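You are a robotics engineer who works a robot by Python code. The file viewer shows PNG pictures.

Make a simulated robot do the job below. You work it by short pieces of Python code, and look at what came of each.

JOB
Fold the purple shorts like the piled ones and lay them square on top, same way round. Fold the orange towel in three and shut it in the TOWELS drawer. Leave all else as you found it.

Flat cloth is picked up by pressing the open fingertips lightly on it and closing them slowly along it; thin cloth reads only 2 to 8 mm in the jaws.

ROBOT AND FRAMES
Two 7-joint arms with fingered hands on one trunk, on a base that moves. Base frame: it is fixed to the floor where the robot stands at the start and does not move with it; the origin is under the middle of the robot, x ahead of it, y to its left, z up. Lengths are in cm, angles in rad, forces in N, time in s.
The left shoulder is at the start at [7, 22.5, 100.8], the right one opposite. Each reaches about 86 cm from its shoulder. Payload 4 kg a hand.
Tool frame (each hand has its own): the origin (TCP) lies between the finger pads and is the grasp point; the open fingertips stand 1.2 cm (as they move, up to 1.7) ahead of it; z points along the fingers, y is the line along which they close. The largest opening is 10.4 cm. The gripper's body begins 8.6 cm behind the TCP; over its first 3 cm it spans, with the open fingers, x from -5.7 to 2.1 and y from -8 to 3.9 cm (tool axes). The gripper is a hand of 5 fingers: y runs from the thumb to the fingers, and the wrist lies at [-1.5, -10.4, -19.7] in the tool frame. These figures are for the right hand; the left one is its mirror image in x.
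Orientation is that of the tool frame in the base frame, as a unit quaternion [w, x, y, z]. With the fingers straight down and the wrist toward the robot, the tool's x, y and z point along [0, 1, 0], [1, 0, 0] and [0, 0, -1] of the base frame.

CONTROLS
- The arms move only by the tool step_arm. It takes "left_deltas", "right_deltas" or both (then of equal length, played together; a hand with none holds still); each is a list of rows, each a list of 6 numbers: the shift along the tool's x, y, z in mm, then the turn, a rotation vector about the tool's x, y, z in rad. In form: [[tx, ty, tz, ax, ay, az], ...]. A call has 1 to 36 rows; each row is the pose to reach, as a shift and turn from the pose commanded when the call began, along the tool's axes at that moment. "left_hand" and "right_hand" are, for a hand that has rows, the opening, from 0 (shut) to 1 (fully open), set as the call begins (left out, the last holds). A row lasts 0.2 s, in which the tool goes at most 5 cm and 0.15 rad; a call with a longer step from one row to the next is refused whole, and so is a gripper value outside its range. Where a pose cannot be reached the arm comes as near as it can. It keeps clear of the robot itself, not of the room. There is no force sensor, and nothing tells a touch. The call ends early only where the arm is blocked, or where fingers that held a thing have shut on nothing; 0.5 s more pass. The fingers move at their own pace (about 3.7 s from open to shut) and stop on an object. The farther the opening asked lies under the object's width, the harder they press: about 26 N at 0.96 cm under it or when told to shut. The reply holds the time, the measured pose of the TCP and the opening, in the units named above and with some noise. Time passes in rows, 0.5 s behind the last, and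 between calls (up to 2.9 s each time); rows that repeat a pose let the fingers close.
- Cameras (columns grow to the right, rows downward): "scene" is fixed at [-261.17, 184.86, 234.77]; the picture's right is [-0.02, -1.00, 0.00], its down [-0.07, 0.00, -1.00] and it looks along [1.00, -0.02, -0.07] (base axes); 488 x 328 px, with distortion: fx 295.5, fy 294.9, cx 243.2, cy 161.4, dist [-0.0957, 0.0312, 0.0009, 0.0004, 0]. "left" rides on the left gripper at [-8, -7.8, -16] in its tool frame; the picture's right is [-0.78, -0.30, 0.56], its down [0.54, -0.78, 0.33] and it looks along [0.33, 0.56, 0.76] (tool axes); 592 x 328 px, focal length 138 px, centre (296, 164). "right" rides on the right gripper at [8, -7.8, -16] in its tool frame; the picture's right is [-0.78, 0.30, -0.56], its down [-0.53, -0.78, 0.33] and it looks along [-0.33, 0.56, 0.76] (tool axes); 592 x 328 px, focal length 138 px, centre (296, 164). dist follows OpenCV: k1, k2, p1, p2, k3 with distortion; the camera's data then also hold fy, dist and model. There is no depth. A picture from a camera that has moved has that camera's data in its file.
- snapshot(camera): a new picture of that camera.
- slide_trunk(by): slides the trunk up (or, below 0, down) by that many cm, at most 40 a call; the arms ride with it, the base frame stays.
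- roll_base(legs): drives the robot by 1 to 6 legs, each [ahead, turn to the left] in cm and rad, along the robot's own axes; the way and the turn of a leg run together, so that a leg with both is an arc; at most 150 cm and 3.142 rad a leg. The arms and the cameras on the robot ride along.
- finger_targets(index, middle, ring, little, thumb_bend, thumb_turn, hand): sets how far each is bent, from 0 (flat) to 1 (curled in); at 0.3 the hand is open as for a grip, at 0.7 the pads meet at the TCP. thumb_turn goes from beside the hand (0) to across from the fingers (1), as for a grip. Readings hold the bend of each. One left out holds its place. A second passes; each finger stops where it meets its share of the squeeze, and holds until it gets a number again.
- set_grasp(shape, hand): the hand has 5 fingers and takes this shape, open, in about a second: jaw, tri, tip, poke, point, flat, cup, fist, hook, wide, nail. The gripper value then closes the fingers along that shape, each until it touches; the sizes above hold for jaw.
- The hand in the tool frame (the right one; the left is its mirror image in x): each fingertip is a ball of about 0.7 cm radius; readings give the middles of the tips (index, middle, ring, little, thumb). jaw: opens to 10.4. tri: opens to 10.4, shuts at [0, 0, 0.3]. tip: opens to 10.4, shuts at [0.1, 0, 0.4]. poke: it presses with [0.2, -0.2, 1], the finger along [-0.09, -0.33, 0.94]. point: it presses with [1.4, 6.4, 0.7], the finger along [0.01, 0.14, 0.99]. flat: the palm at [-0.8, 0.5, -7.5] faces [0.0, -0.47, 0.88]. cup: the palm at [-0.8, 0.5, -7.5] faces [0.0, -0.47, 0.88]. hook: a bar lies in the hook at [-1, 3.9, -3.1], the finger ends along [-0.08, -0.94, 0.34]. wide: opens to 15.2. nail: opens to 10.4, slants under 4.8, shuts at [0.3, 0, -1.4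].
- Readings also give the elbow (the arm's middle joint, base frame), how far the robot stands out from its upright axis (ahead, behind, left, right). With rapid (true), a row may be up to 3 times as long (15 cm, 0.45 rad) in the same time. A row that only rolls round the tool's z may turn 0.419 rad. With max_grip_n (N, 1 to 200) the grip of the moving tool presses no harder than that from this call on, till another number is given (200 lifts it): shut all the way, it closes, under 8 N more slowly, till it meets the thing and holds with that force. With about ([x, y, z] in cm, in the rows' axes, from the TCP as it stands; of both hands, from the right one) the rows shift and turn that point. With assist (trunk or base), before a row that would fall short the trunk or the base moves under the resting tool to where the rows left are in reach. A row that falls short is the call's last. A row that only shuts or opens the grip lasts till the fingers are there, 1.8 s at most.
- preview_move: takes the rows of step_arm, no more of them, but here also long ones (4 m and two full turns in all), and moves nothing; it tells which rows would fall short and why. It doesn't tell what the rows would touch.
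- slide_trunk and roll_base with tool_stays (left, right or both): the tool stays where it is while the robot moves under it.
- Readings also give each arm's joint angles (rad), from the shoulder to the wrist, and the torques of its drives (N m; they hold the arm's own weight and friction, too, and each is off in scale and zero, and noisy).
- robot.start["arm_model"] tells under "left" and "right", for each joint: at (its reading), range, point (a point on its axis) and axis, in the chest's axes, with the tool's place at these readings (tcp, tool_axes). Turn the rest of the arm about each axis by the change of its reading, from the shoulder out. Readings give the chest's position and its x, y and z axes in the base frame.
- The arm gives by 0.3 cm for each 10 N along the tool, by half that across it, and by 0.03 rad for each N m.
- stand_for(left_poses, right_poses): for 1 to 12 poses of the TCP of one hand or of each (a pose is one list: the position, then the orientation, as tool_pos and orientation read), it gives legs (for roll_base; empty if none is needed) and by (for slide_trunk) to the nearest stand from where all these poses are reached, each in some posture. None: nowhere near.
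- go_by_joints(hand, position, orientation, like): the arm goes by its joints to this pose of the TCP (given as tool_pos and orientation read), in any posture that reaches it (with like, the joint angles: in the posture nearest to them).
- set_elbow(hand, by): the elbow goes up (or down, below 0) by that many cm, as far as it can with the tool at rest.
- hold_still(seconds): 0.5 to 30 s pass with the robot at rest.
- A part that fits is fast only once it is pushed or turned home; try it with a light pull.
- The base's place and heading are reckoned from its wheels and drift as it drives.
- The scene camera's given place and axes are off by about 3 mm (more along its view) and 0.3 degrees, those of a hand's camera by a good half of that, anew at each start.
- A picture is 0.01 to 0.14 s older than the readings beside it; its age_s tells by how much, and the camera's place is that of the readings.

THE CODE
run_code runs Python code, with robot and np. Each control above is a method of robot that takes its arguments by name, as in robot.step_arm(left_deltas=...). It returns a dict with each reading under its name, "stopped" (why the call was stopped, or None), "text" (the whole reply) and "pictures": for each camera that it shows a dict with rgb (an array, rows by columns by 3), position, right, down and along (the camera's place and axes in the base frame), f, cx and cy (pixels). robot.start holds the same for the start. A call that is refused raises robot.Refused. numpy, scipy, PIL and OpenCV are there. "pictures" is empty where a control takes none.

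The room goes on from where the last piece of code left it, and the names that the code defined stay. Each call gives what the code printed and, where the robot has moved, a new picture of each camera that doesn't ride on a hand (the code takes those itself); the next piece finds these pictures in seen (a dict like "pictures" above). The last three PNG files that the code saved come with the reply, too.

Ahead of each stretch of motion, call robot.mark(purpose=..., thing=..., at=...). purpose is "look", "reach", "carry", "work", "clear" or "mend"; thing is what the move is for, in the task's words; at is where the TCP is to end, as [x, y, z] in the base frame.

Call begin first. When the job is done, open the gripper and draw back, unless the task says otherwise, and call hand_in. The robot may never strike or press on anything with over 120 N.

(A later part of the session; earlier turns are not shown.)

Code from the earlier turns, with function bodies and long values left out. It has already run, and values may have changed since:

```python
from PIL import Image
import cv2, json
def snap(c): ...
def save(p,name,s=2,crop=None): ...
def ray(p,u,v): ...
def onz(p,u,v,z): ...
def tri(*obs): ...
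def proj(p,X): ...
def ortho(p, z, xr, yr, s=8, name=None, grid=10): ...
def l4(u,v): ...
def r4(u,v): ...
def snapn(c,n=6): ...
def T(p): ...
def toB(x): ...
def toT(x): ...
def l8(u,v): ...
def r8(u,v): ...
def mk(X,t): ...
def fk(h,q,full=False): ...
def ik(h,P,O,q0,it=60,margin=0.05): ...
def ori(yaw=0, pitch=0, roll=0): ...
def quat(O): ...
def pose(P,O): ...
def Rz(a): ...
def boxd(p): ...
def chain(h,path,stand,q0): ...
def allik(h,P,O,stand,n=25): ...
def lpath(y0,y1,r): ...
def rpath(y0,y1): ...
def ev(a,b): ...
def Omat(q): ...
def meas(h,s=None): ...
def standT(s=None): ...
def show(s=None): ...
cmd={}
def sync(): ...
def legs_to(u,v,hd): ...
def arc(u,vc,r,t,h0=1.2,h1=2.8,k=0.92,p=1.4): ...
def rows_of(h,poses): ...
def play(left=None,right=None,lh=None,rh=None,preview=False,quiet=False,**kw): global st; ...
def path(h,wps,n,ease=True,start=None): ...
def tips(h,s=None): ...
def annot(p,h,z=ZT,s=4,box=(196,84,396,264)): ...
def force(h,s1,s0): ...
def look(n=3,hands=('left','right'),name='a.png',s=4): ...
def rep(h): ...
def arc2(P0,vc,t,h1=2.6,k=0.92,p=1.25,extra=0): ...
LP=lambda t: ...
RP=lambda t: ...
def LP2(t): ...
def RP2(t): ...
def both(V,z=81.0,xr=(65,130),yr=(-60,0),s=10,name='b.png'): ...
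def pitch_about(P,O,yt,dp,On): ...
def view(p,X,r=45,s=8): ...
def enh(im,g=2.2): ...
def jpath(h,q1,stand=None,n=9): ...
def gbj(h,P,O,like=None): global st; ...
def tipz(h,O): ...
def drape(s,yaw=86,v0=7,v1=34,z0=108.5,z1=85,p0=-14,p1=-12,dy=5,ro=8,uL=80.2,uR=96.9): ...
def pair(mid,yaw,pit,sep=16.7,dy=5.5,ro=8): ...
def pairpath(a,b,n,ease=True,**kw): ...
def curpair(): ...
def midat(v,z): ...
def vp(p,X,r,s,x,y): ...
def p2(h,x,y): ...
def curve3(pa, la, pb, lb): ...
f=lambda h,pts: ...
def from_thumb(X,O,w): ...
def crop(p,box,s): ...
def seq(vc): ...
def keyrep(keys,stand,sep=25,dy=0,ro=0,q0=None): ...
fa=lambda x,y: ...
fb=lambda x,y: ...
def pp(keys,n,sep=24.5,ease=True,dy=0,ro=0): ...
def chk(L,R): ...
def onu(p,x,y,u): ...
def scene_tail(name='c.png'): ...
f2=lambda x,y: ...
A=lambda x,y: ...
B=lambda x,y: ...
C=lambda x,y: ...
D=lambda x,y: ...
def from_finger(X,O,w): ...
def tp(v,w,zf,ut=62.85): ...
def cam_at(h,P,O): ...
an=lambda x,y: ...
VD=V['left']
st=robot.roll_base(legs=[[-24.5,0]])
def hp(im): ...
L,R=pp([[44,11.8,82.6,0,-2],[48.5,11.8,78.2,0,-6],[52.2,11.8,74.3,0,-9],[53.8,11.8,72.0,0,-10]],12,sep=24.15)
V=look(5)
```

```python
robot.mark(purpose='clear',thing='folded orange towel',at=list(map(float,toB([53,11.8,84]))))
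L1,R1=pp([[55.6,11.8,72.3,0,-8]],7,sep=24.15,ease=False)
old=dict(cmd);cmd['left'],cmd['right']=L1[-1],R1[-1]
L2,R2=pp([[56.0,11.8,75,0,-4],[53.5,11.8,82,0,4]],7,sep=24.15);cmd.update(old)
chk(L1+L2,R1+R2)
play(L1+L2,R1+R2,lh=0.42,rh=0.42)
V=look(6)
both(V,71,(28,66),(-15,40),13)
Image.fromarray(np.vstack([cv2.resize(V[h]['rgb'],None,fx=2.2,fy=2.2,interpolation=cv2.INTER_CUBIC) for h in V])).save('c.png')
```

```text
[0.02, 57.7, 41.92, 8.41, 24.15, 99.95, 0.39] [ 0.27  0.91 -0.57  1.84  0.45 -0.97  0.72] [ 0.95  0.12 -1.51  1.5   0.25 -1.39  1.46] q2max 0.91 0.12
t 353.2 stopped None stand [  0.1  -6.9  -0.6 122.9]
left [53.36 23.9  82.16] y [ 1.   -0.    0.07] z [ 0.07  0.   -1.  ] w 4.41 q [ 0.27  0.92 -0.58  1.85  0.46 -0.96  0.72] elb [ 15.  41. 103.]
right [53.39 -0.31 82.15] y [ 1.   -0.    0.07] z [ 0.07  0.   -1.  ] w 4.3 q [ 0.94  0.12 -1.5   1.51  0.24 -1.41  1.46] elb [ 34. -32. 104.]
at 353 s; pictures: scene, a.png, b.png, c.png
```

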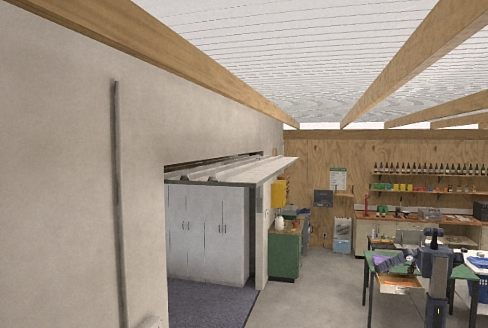

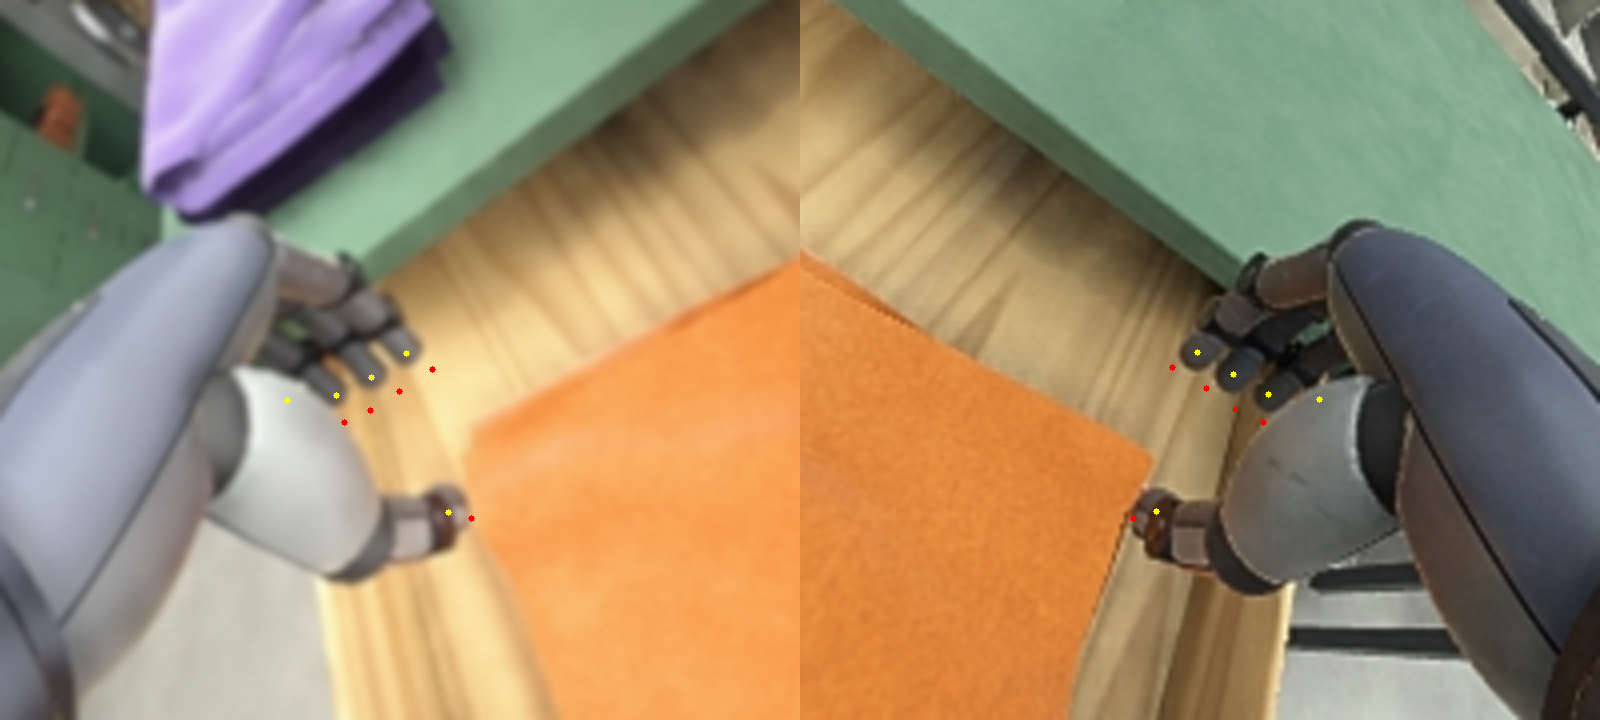

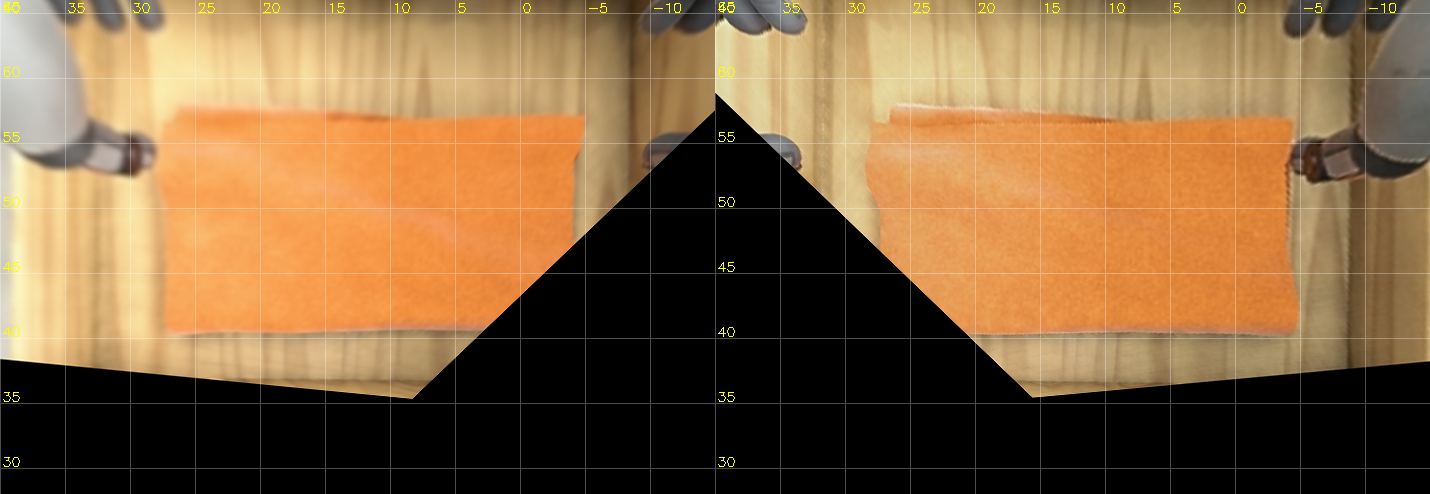

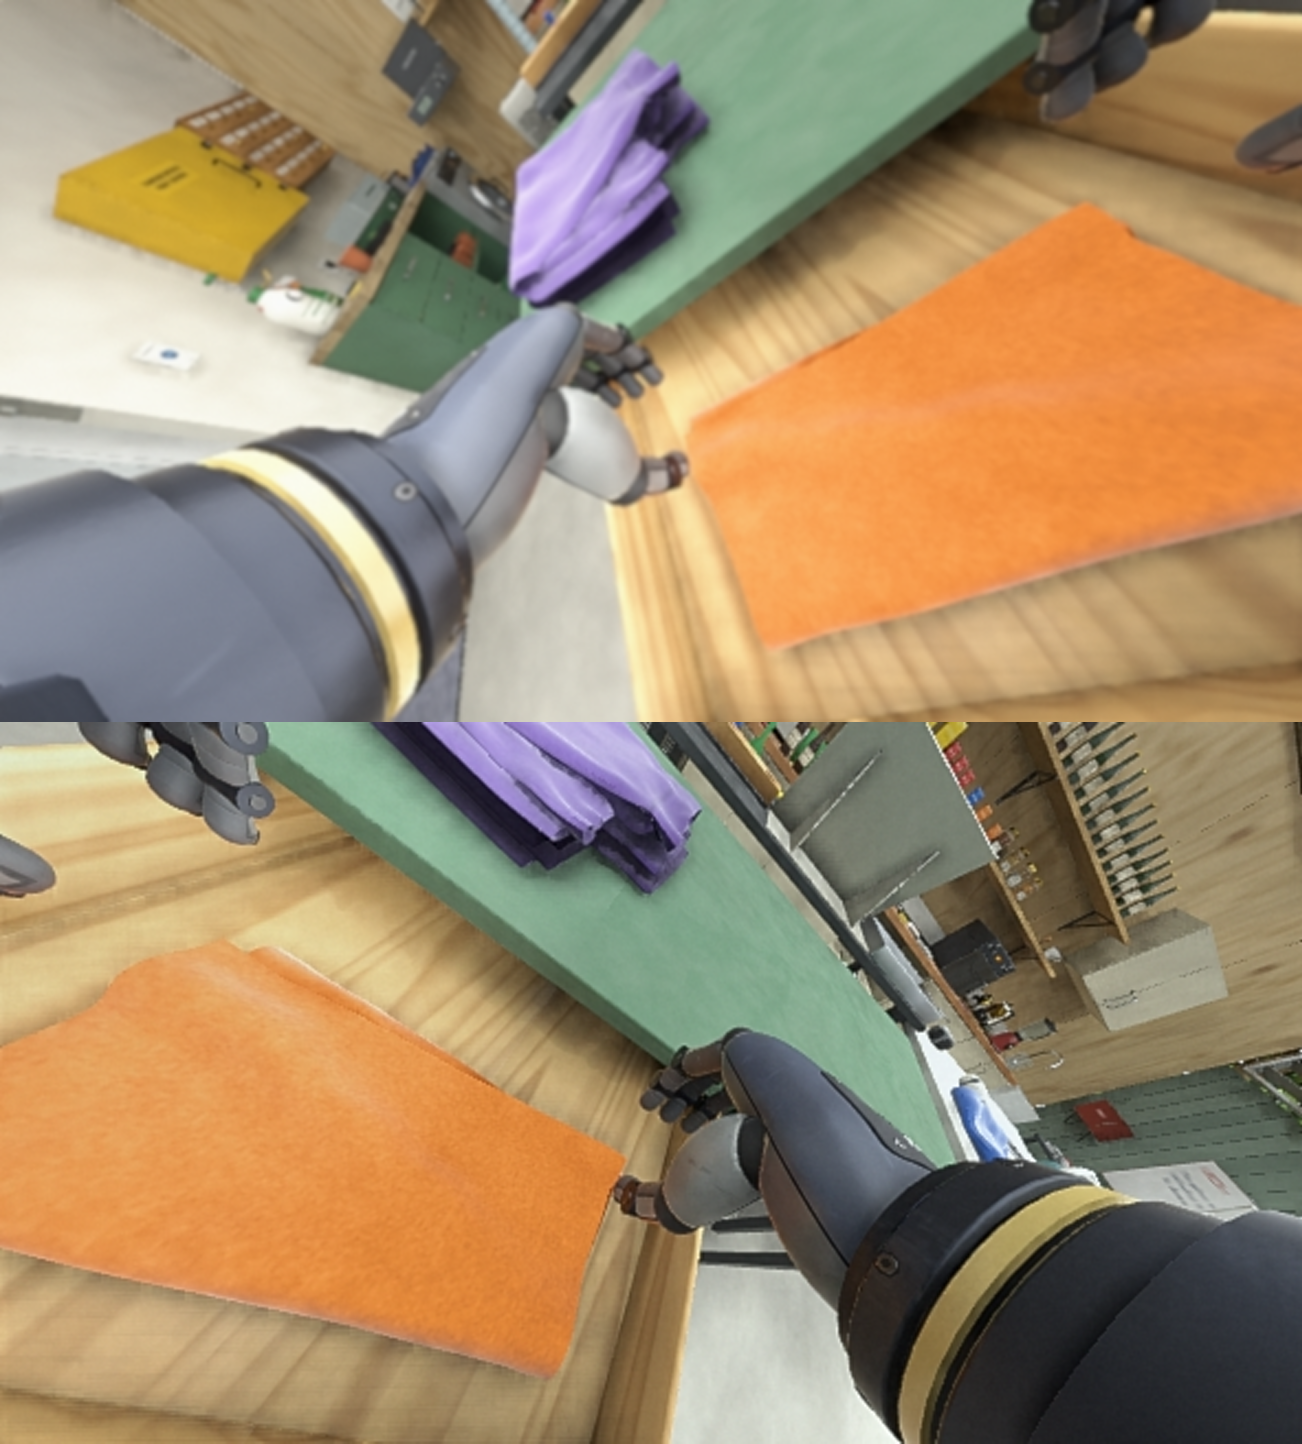

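```python
V=look(8)
Image.fromarray(np.hstack([ortho(V[h],84.5,(62,110),(-2,44),15,grid=5) for h in V])).save('b.png')
Image.fromarray(np.hstack([enh(crop(V['left'],(220,15,340,145),6),1.3),enh(crop(V['right'],(160,0,330,130),6),1.3)])).save('c.png')
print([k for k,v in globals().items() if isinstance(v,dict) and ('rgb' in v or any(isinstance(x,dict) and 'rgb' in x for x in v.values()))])
```

```text
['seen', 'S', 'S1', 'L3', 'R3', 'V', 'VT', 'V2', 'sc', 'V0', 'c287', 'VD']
at 353 s; pictures: a.png, b.png, c.png
```

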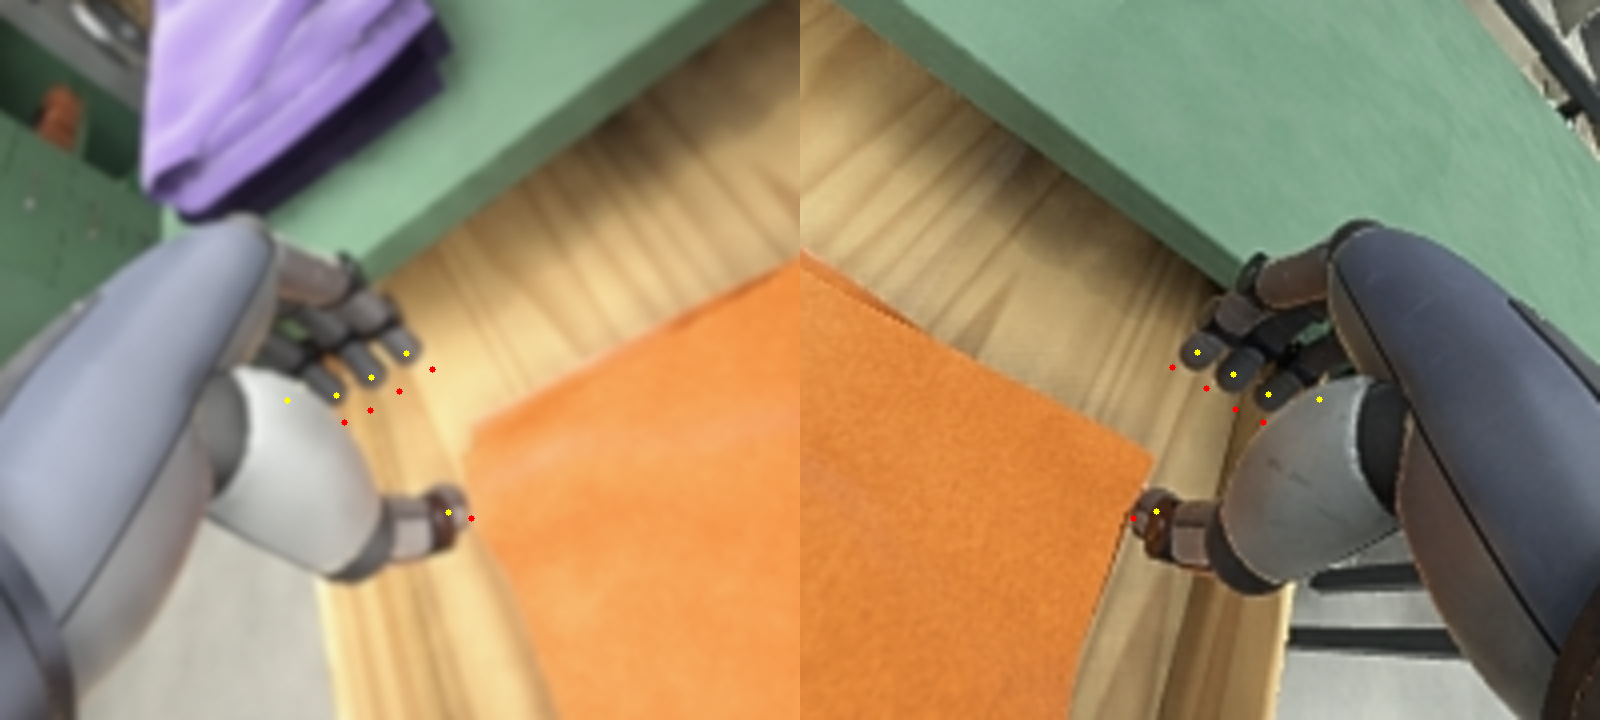

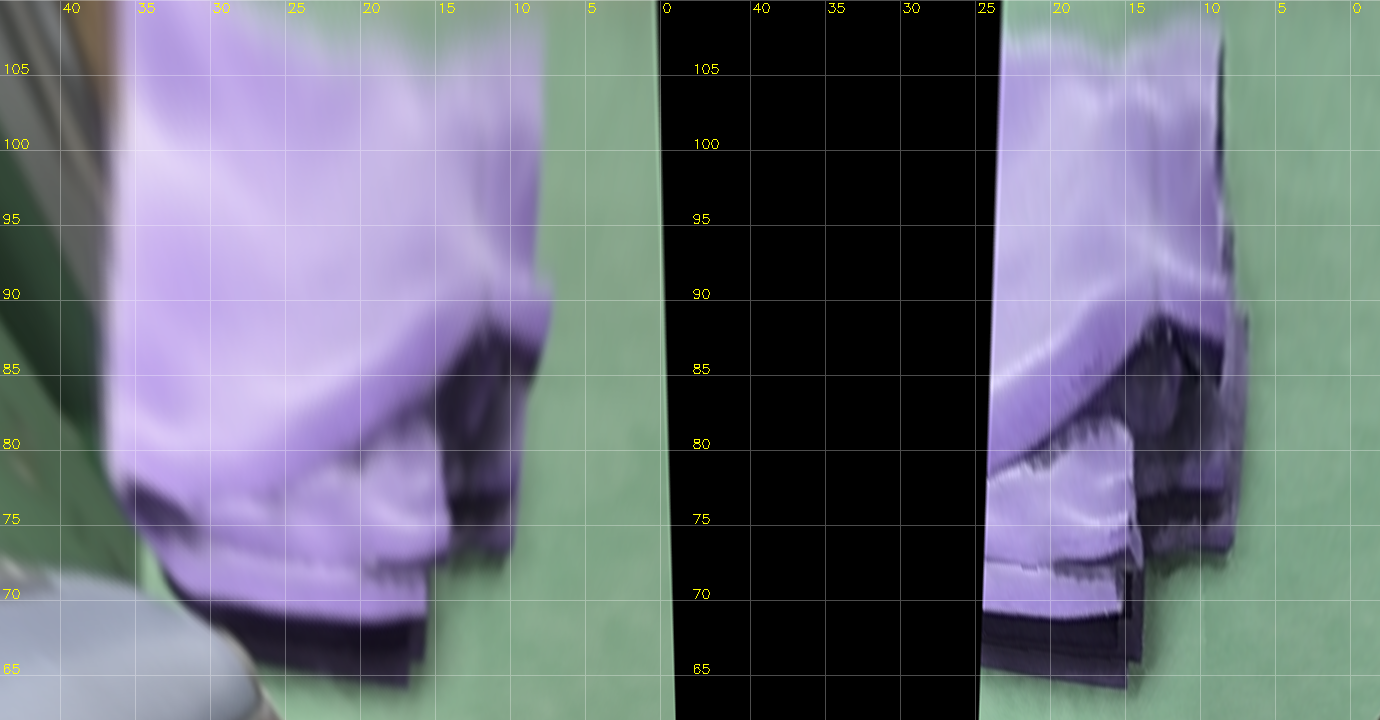

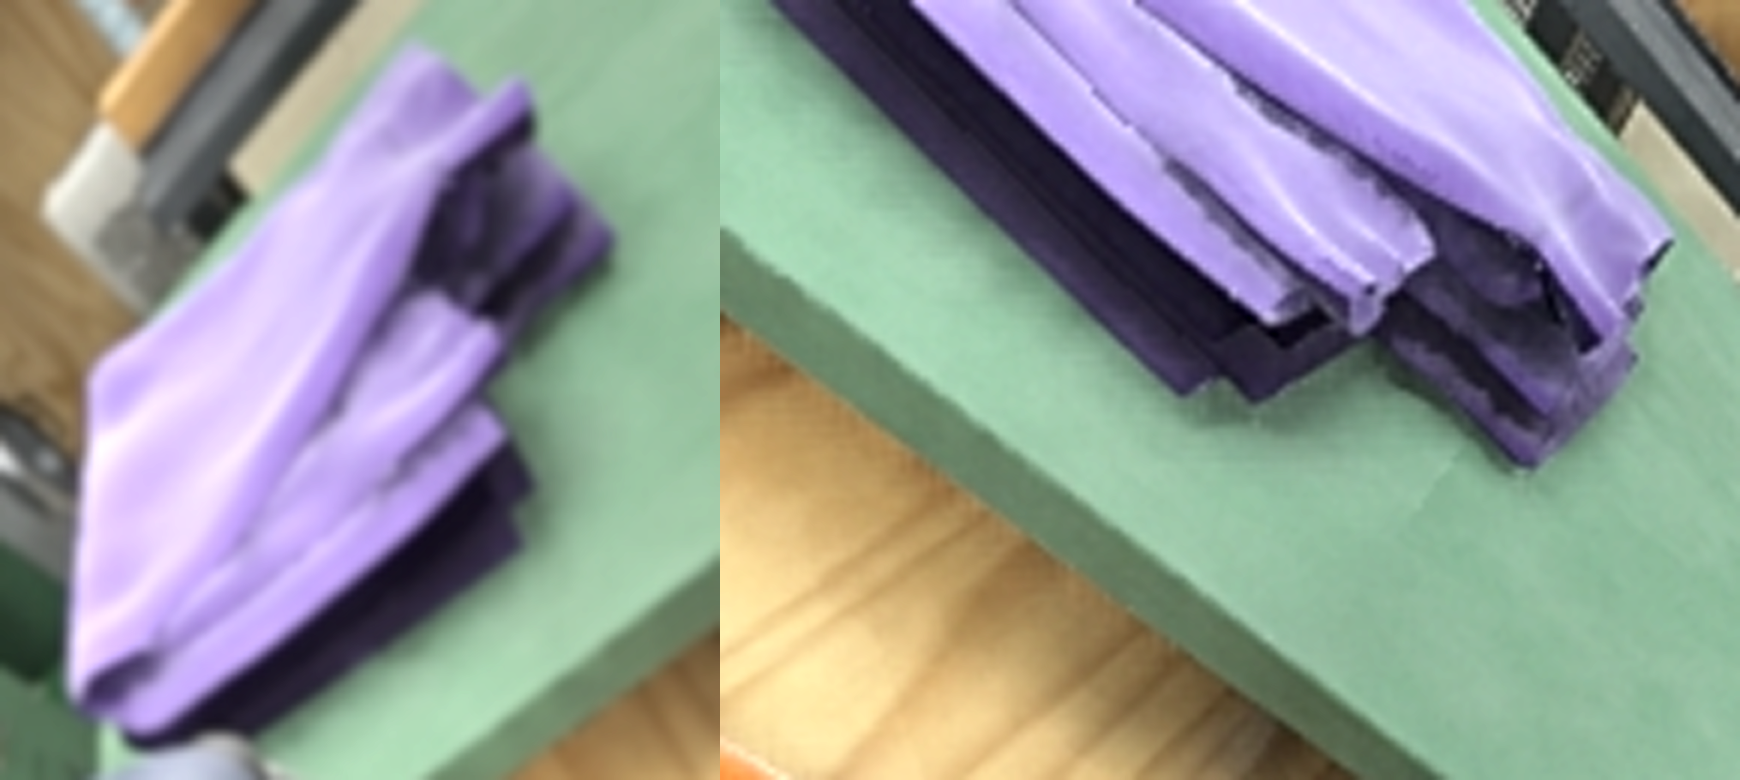

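```python
OH=ori(-2,57,0)
L=path('left',[((42,19,84),ori(-1,26,0)),((30.5,14,82.3),ori(-2,44,0)),((26.3,12,77),ori(-2,52,0)),((27.3,11.5,72.2),ori(-2,55,0))],20)
R=path('right',[((50,-8,85),ori(0,10,0)),((46,-27,88),ori(0,18,0))],20)
print([(p+o@np.array([0,-2.9,.3])).round(1).tolist() for p,o in L])
Lb=path('left',[((30.9,11.3,70.35),OH),((61,11.3,70.3),OH)],14,start=L[-1])
a=chain('left',L+Lb,standT(),np.array(st['left_joint angles']))
for o in a[::3]: print(o['q'].round(2),round(o['ep'],2),round(o['elb']),round(o['ch'],1),round(o['reach'],1))
chk(L,R);r=play(L+Lb,R+[R[-1]]*14,preview=True)
```

```text
[[49.8, 23.5, 81.7], [48.8, 23.1, 81.9], [47.6, 22.6, 82.1], [46.1, 21.9, 82.3], [44.4, 21.2, 82.5], [42.6, 20.4, 82.6], [40.7, 19.6, 82.5], [38.6, 18.6, 82.4], [36.3, 17.6, 82.1], [34.0, 16.6, 81.7], [31.8, 15.6, 81.2], [29.8, 14.7, 80.5], [28.2, 13.8, 79.8], [26.5, 13.1, 78.4], [25.2, 12.5, 76.5], [24.7, 12.1, 74.7], [24.8, 11.8, 73.2], [25.1, 11.7, 71.8], [25.5, 11.6, 70.6], [25.9, 11.5, 69.7]]
[ 0.23  0.92 -0.56  1.89  0.41 -0.95  0.76] 0.0 103 21.3 40.8
[ 0.01  0.96 -0.48  2.07  0.15 -0.89  0.94] 0.0 103 21.7 36.1
[-0.35  0.89 -0.36  2.24 -0.33 -0.79  1.15] 0.0 102 17.1 31.6
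[-0.73  0.62 -0.24  2.28 -0.98 -0.55  1.38] 0.01 101 13.9 30.6
[-0.92  0.46 -0.29  2.14 -1.98 -0.55  2.16] 0.0 103 15.5 34.2
[-0.82  0.48 -0.49  1.84 -2.26 -0.9   2.42] 0.0 101 15.7 41.9
[-0.7   0.43 -0.55  1.63 -2.33 -1.    2.53] 0.0 99 15.0 46.9
[-0.57  0.39 -0.58  1.47 -2.35 -1.04  2.59] 0.0 96 14.3 50.2
[-0.42  0.36 -0.55  1.42 -2.32 -0.93  2.59] 0.0 94 13.8 51.2
[-0.2   0.31 -0.54  1.3  -2.29 -0.8   2.61] 0.0 92 13.1 53.5
[ 0.03  0.26 -0.55  1.08 -2.28 -0.74  2.67] 0.0 91 12.2 56.9
[ 0.21  0.21 -0.58  0.88 -2.3  -0.74  2.75] 0.0 91 11.5 59.7
[0.03, 48.87, 30.14, 10.86, 24.38, 97.82, 0.22] [-0.66  0.42 -0.56  1.57 -2.34 -1.02  2.55] [ 0.88  1.05 -1.58  2.29 -0.09 -1.24  1.6 ] q2max 0.96 1.05
every row is in reach
left fingertips at the last pose, as now bent (base frame): [[63.1, -8.4, 72.7], [63.7, -6.8, 72.7], [63.9, -5.1, 72.9], [63.5, -3.5, 73.7], [60.2, -6.8, 67.8]]
right fingertips at the last pose, as now bent (base frame): [[38.7, -39.6, 88.6], [38.2, -41.2, 88.6], [37.6, -42.8, 88.9], [37.0, -44.2, 90.2], [33.2, -38.5, 86.9]]
at 353 s; pictures: scene
```

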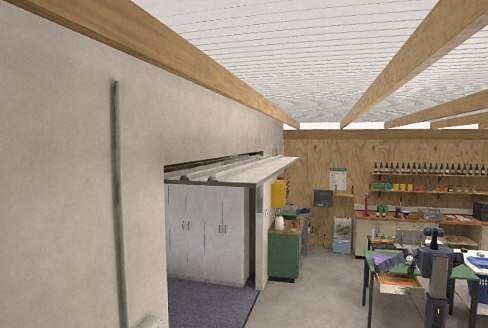

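```python
robot.mark(purpose='reach',thing='TOWELS drawer handle',at=list(map(float,toB([30.7,11.3,70.4]))))
play(L,R)
V=look(5)
Image.fromarray(np.vstack([cv2.resize(V[h]['rgb'],None,fx=2.2,fy=2.2,interpolation=cv2.INTER_CUBIC) for h in V])).save('c.png')
im=annot(V['left'],'left')
for u,c in ((30.0,(255,0,255)),):
    for v in (4.7,8,11.5,15):
        x,y,_=proj(V['left'],[u,v,70.9]);cv2.circle(im,(int((x-196+.5)*4),int((y-84+.5)*4)),3,c,-1)
Image.fromarray(im).save('b.png')
```

```text
t 357.7 stopped None stand [  0.1  -6.9  -0.6 122.9]
left [27.21 11.46 72.26] y [ 0.57 -0.02  0.82] z [ 0.82 -0.03 -0.57] w 4.41 q [-0.65  0.44 -0.59  1.57 -2.33 -1.05  2.55] elb [-10.  29.  98.]
right [ 45.86 -26.97  88.14] y [ 0.95 -0.    0.31] z [ 0.31  0.   -0.95] w 4.3 q [ 0.88  1.05 -1.58  2.3  -0.1  -1.25  1.61] elb [ 21. -57. 111.]
at 358 s; pictures: scene, a.png, c.png, b.png
```

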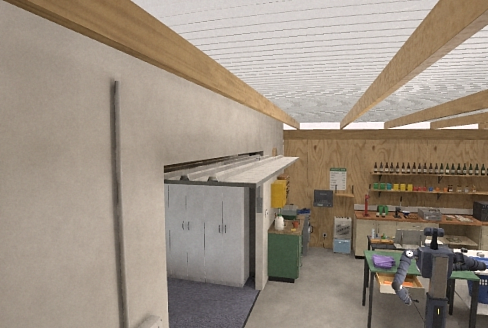

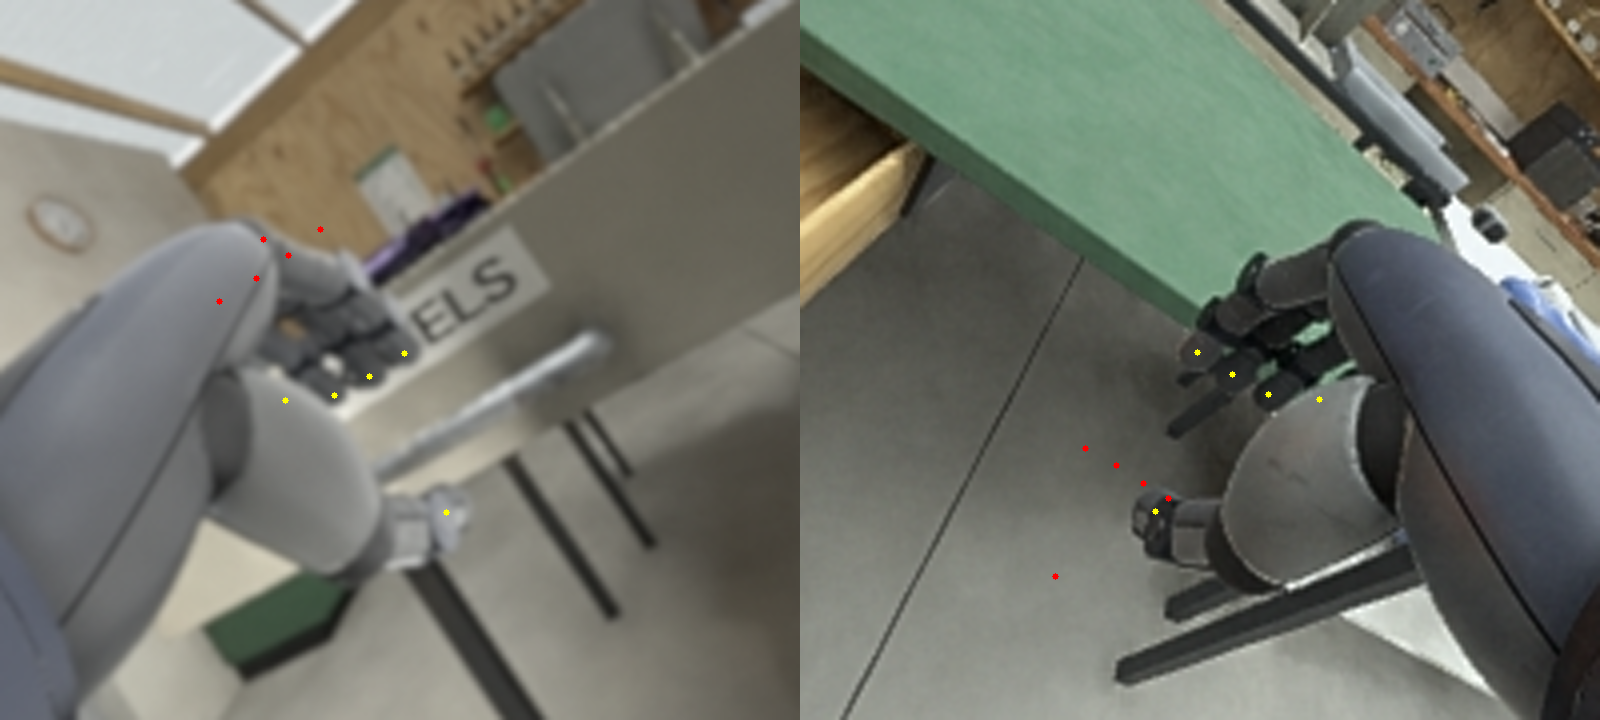

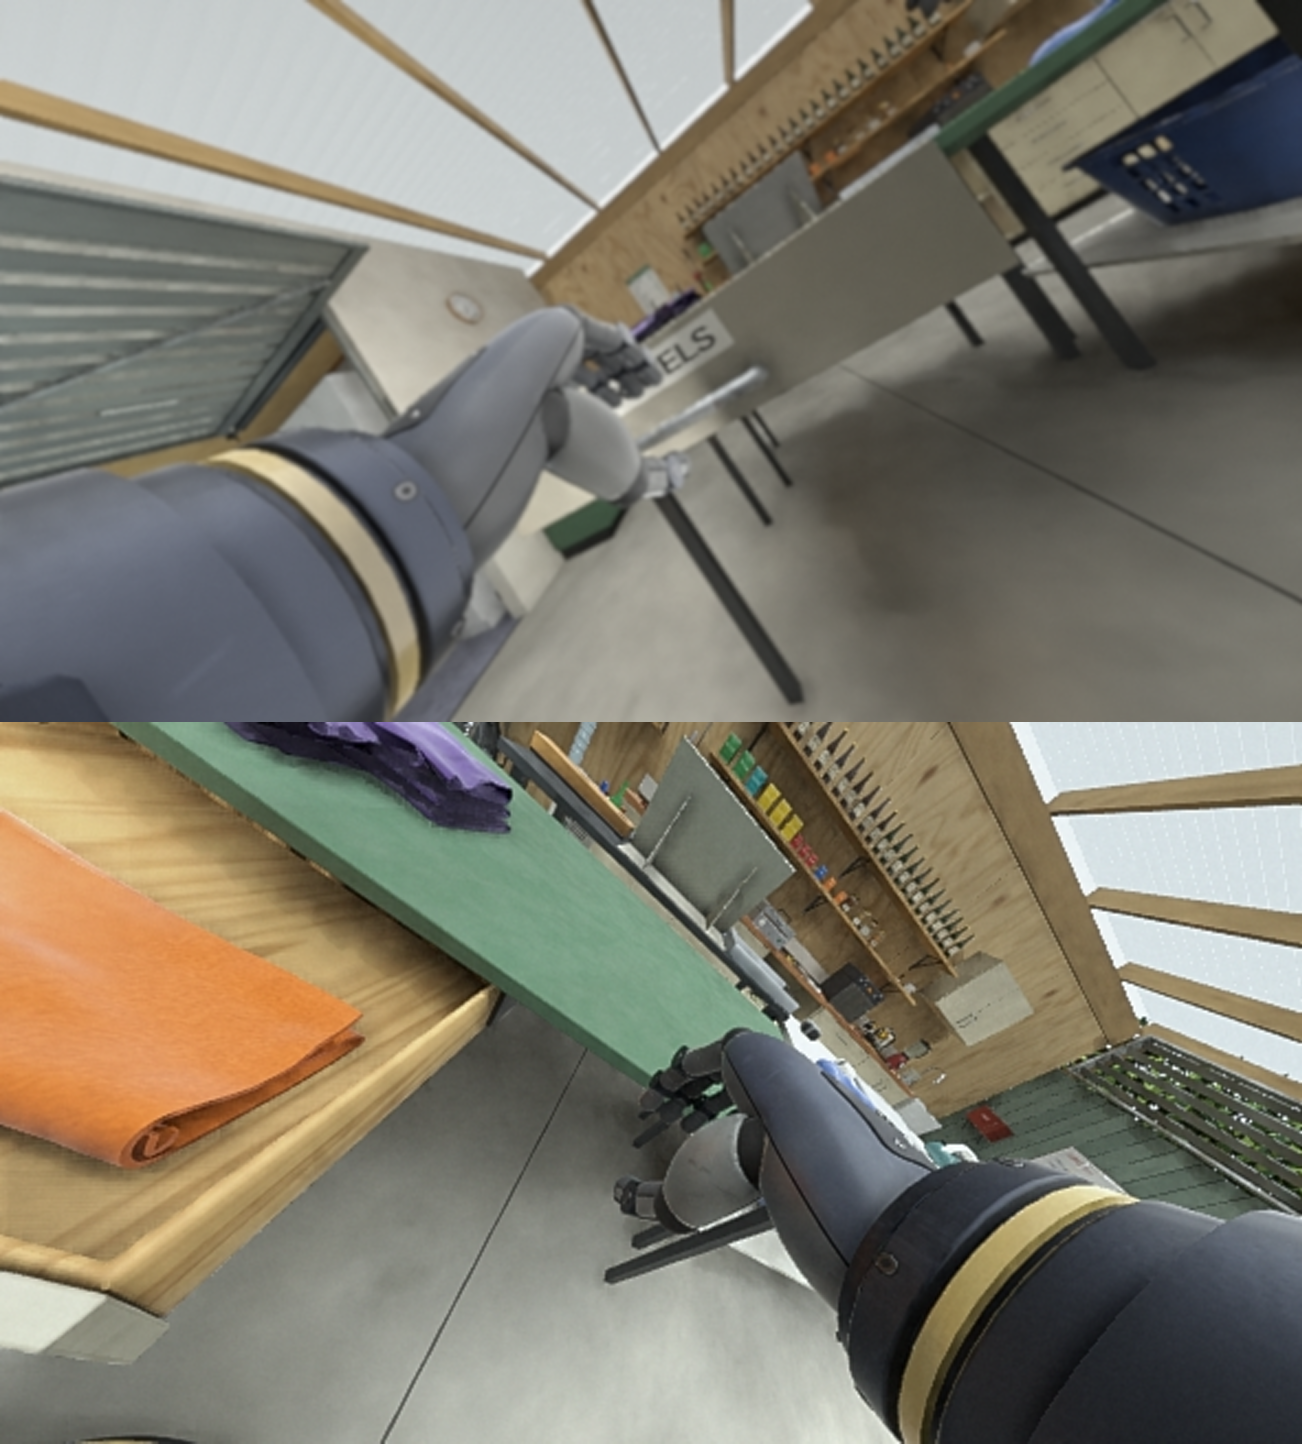

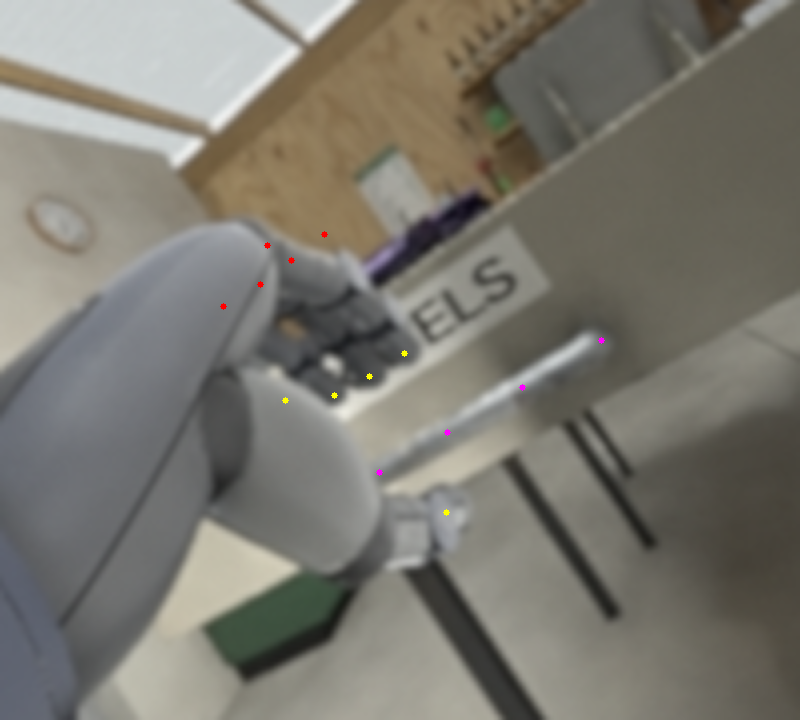

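```python
V=look(10)
Image.fromarray(enh(crop(V['right'],(30,115,180,215),10),1.6)).save('b.png')
# side view on the plane of the towel's right end
def side(p,v,ur,zr,s=40):
    us=np.arange(ur[0],ur[1],1/s);zs=np.arange(zr[1],zr[0],-1/s);Z,U=np.meshgrid(zs,us,indexing='ij')
    q=proj(p,np.stack([U,np.full_like(U,v),Z],-1));im=cv2.remap(np.ascontiguousarray(p['rgb']),q[...,0].astype(np.float32),q[...,1].astype(np.float32),cv2.INTER_CUBIC)
    im=enh(im,1.6)
    for z in range(int(zr[0]),int(zr[1])+1): r=int((zr[1]-z)*s);cv2.line(im,(0,r),(25,r),(255,255,255),1);cv2.putText(im,str(z),(28,r+4),0,0.5,(255,255,0),1)
    for u in range(int(ur[0]),int(ur[1])+1,2): c=int((u-ur[0])*s);cv2.line(im,(c,0),(c,15),(255,255,255),1);cv2.putText(im,str(u),(c-8,30),0,0.5,(255,255,0),1)
    return im
Image.fromarray(side(V['right'],-4.6,(34,62),(66,79),50)).save('c.png');print(V['right']['position'])
```

```text
[ 33.51 -18.96 100.95]
at 358 s; pictures: a.png, b.png, c.png
```

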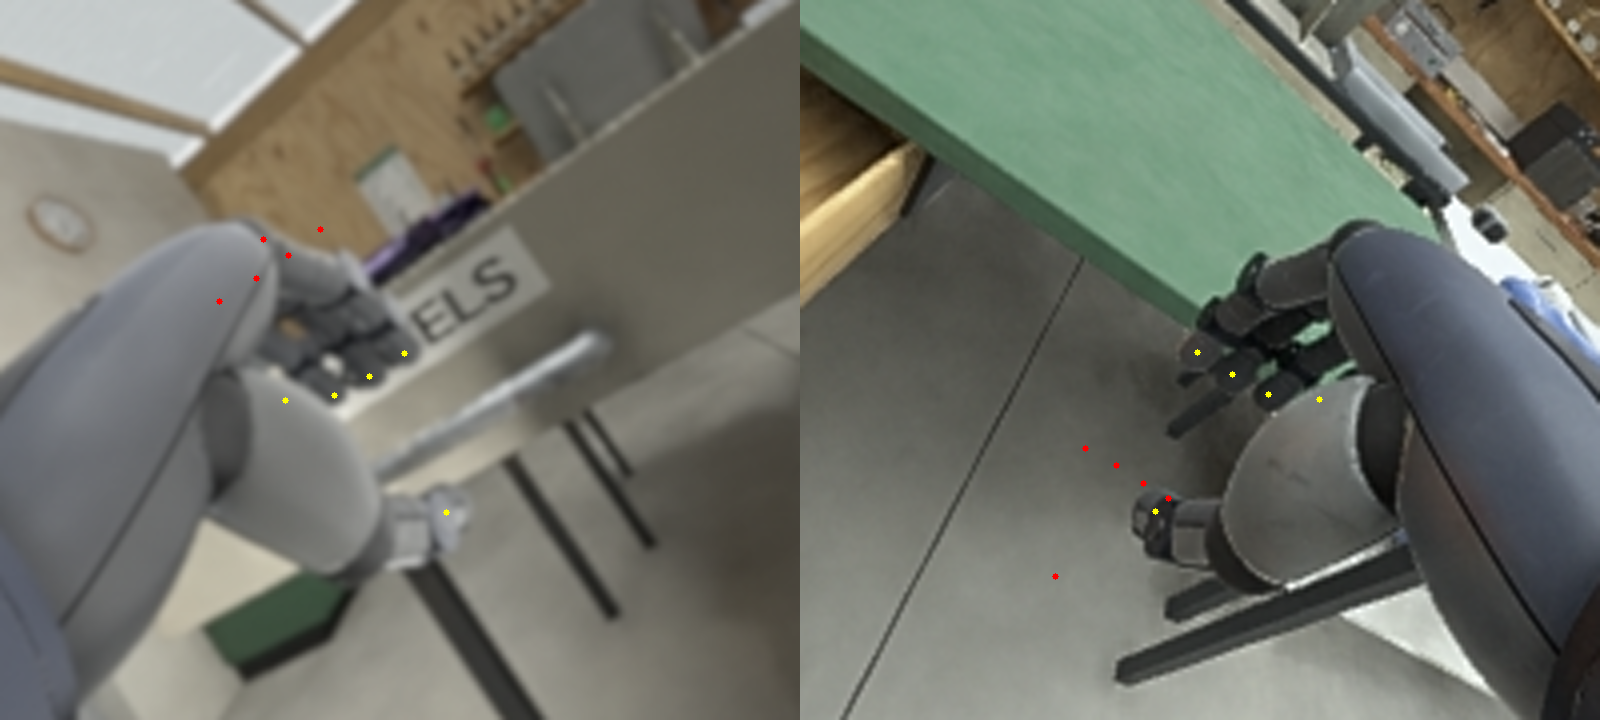

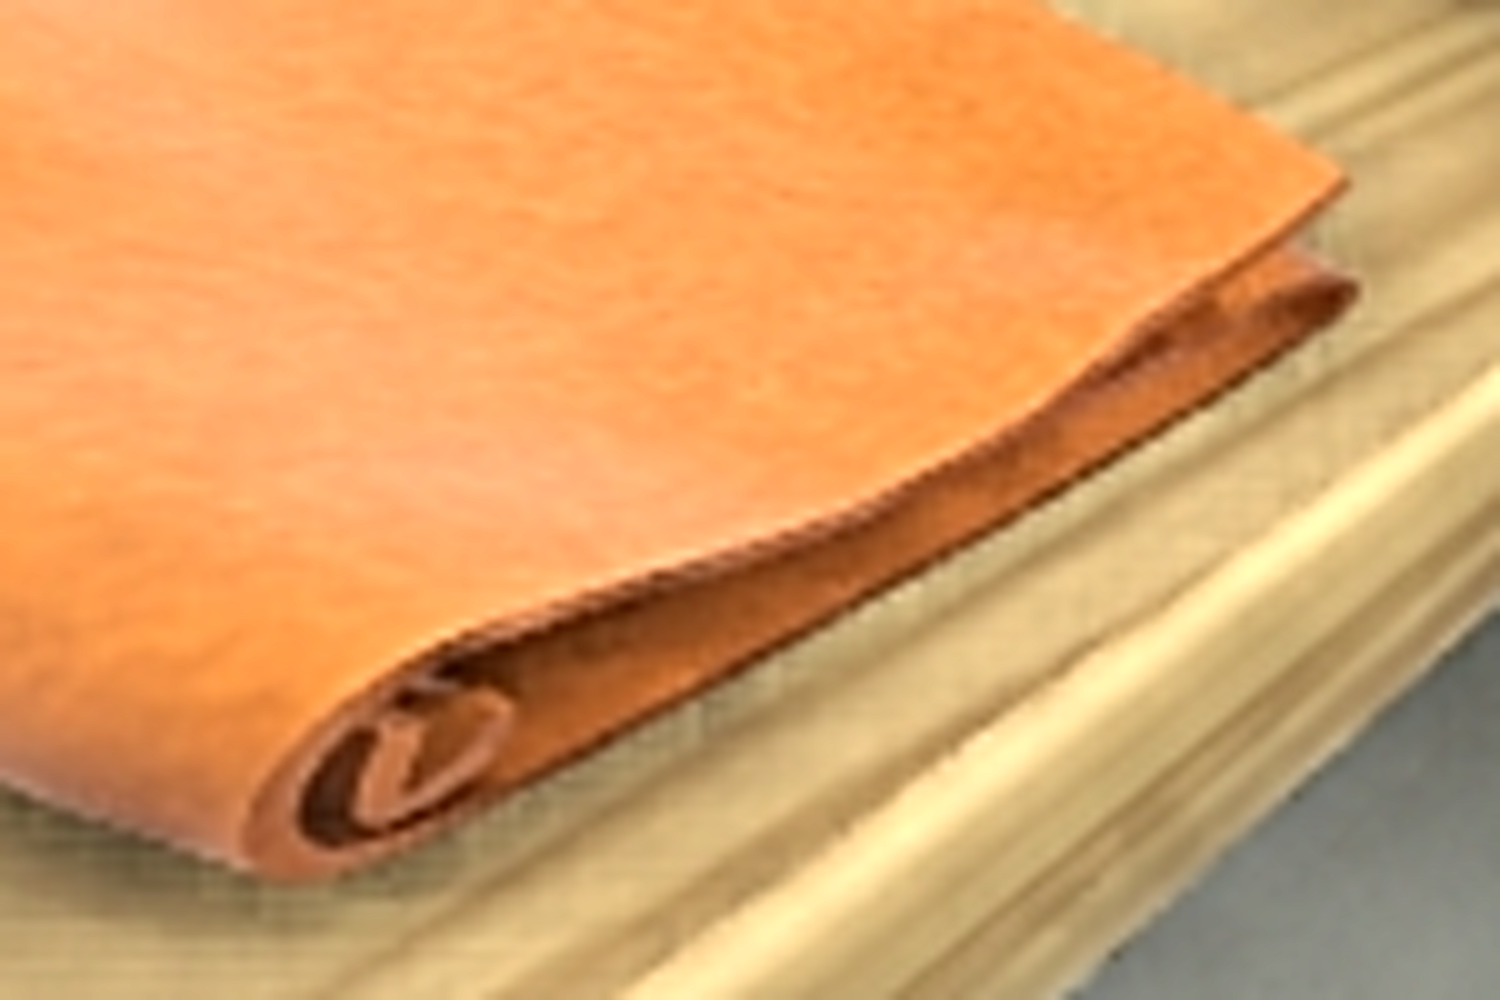

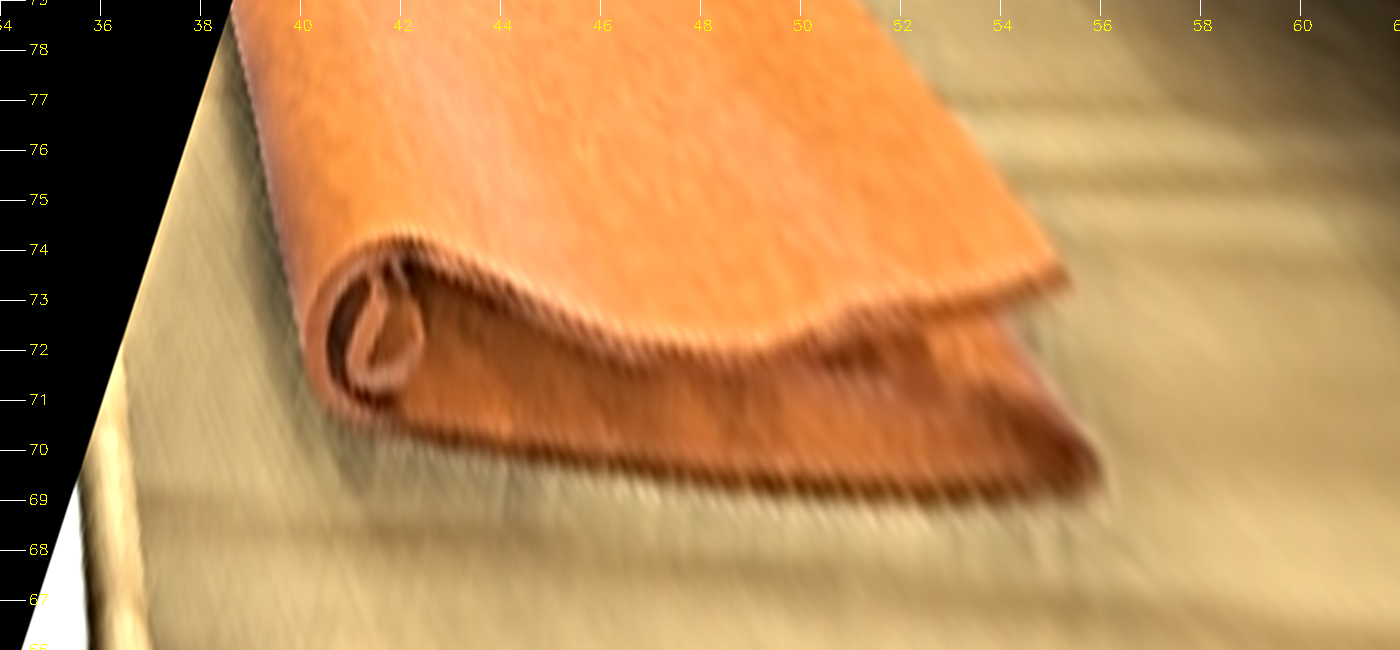

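```python
def front(p,u,vr,zr,s=36):
    vs=np.arange(vr[1],vr[0],-1/s);zs=np.arange(zr[1],zr[0],-1/s);Z,W=np.meshgrid(zs,vs,indexing='ij')
    q=proj(p,np.stack([np.full_like(W,u),W,Z],-1));im=cv2.remap(np.ascontiguousarray(p['rgb']),q[...,0].astype(np.float32),q[...,1].astype(np.float32),cv2.INTER_CUBIC)
    for z in range(int(zr[0]),int(zr[1])+1): r=int((zr[1]-z)*s);cv2.line(im,(0,r),(im.shape[1],r),(255,255,255),1);cv2.putText(im,str(z),(2,r-2),0,0.5,(255,255,0),1)
    for v in range(int(vr[0]),int(vr[1])+1,5): c=int((vr[1]-v)*s);cv2.putText(im,str(v),(c-8,15),0,0.5,(255,255,0),1)
    return im
Image.fromarray(front(VD,79.3,(-40,5),(78,88))).save('c.png')
```

```text
at 358 s; pictures: c.png
```

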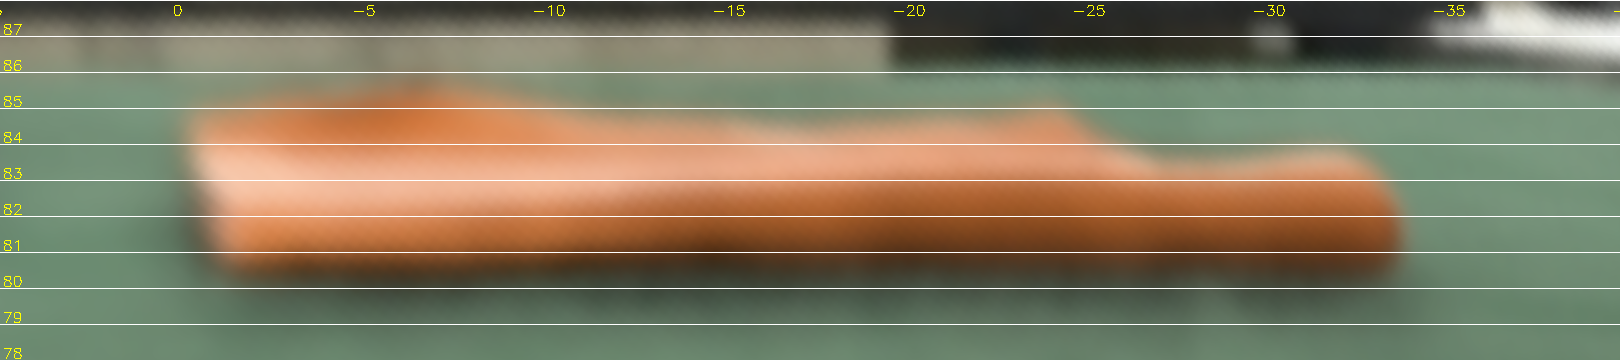

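```python
Lb=path('left',[((30.8,11.3,70.4),OH)],4)
play(Lb,quiet=True)
play([cmd['left']]*8,lh=0,quiet=True);s_free=st;rep('left')
robot.mark(purpose='work',thing='TOWELS drawer (push shut)',at=list(map(float,toB([61,11.2,70.3]))))
play(path('left',[((58.3,11.2,70.25),OH)],17),quiet=True);rep('left')
V=look(5)
Image.fromarray(np.vstack([cv2.resize(V[h]['rgb'],None,fx=2.2,fy=2.2,interpolation=cv2.INTER_CUBIC) for h in V])).save('c.png')
```

```text
left w 0.0 err [ 0.05  0.01 -0.11] F [0. 0. 0.] tips [[31.28, 10.69, 70.39], [31.02, 12.33, 70.35], [31.05, 13.91, 70.48], [30.62, 11.2, 69.58]]
left w 0.0 err [-0.24 -0.08 -0.25] F [-31.72  -0.53   2.37] tips [[58.37, 10.5, 69.85], [58.11, 12.12, 69.89], [57.79, 13.8, 69.81], [57.91, 11.13, 69.46]]
at 366 s; pictures: scene, a.png, c.png
```

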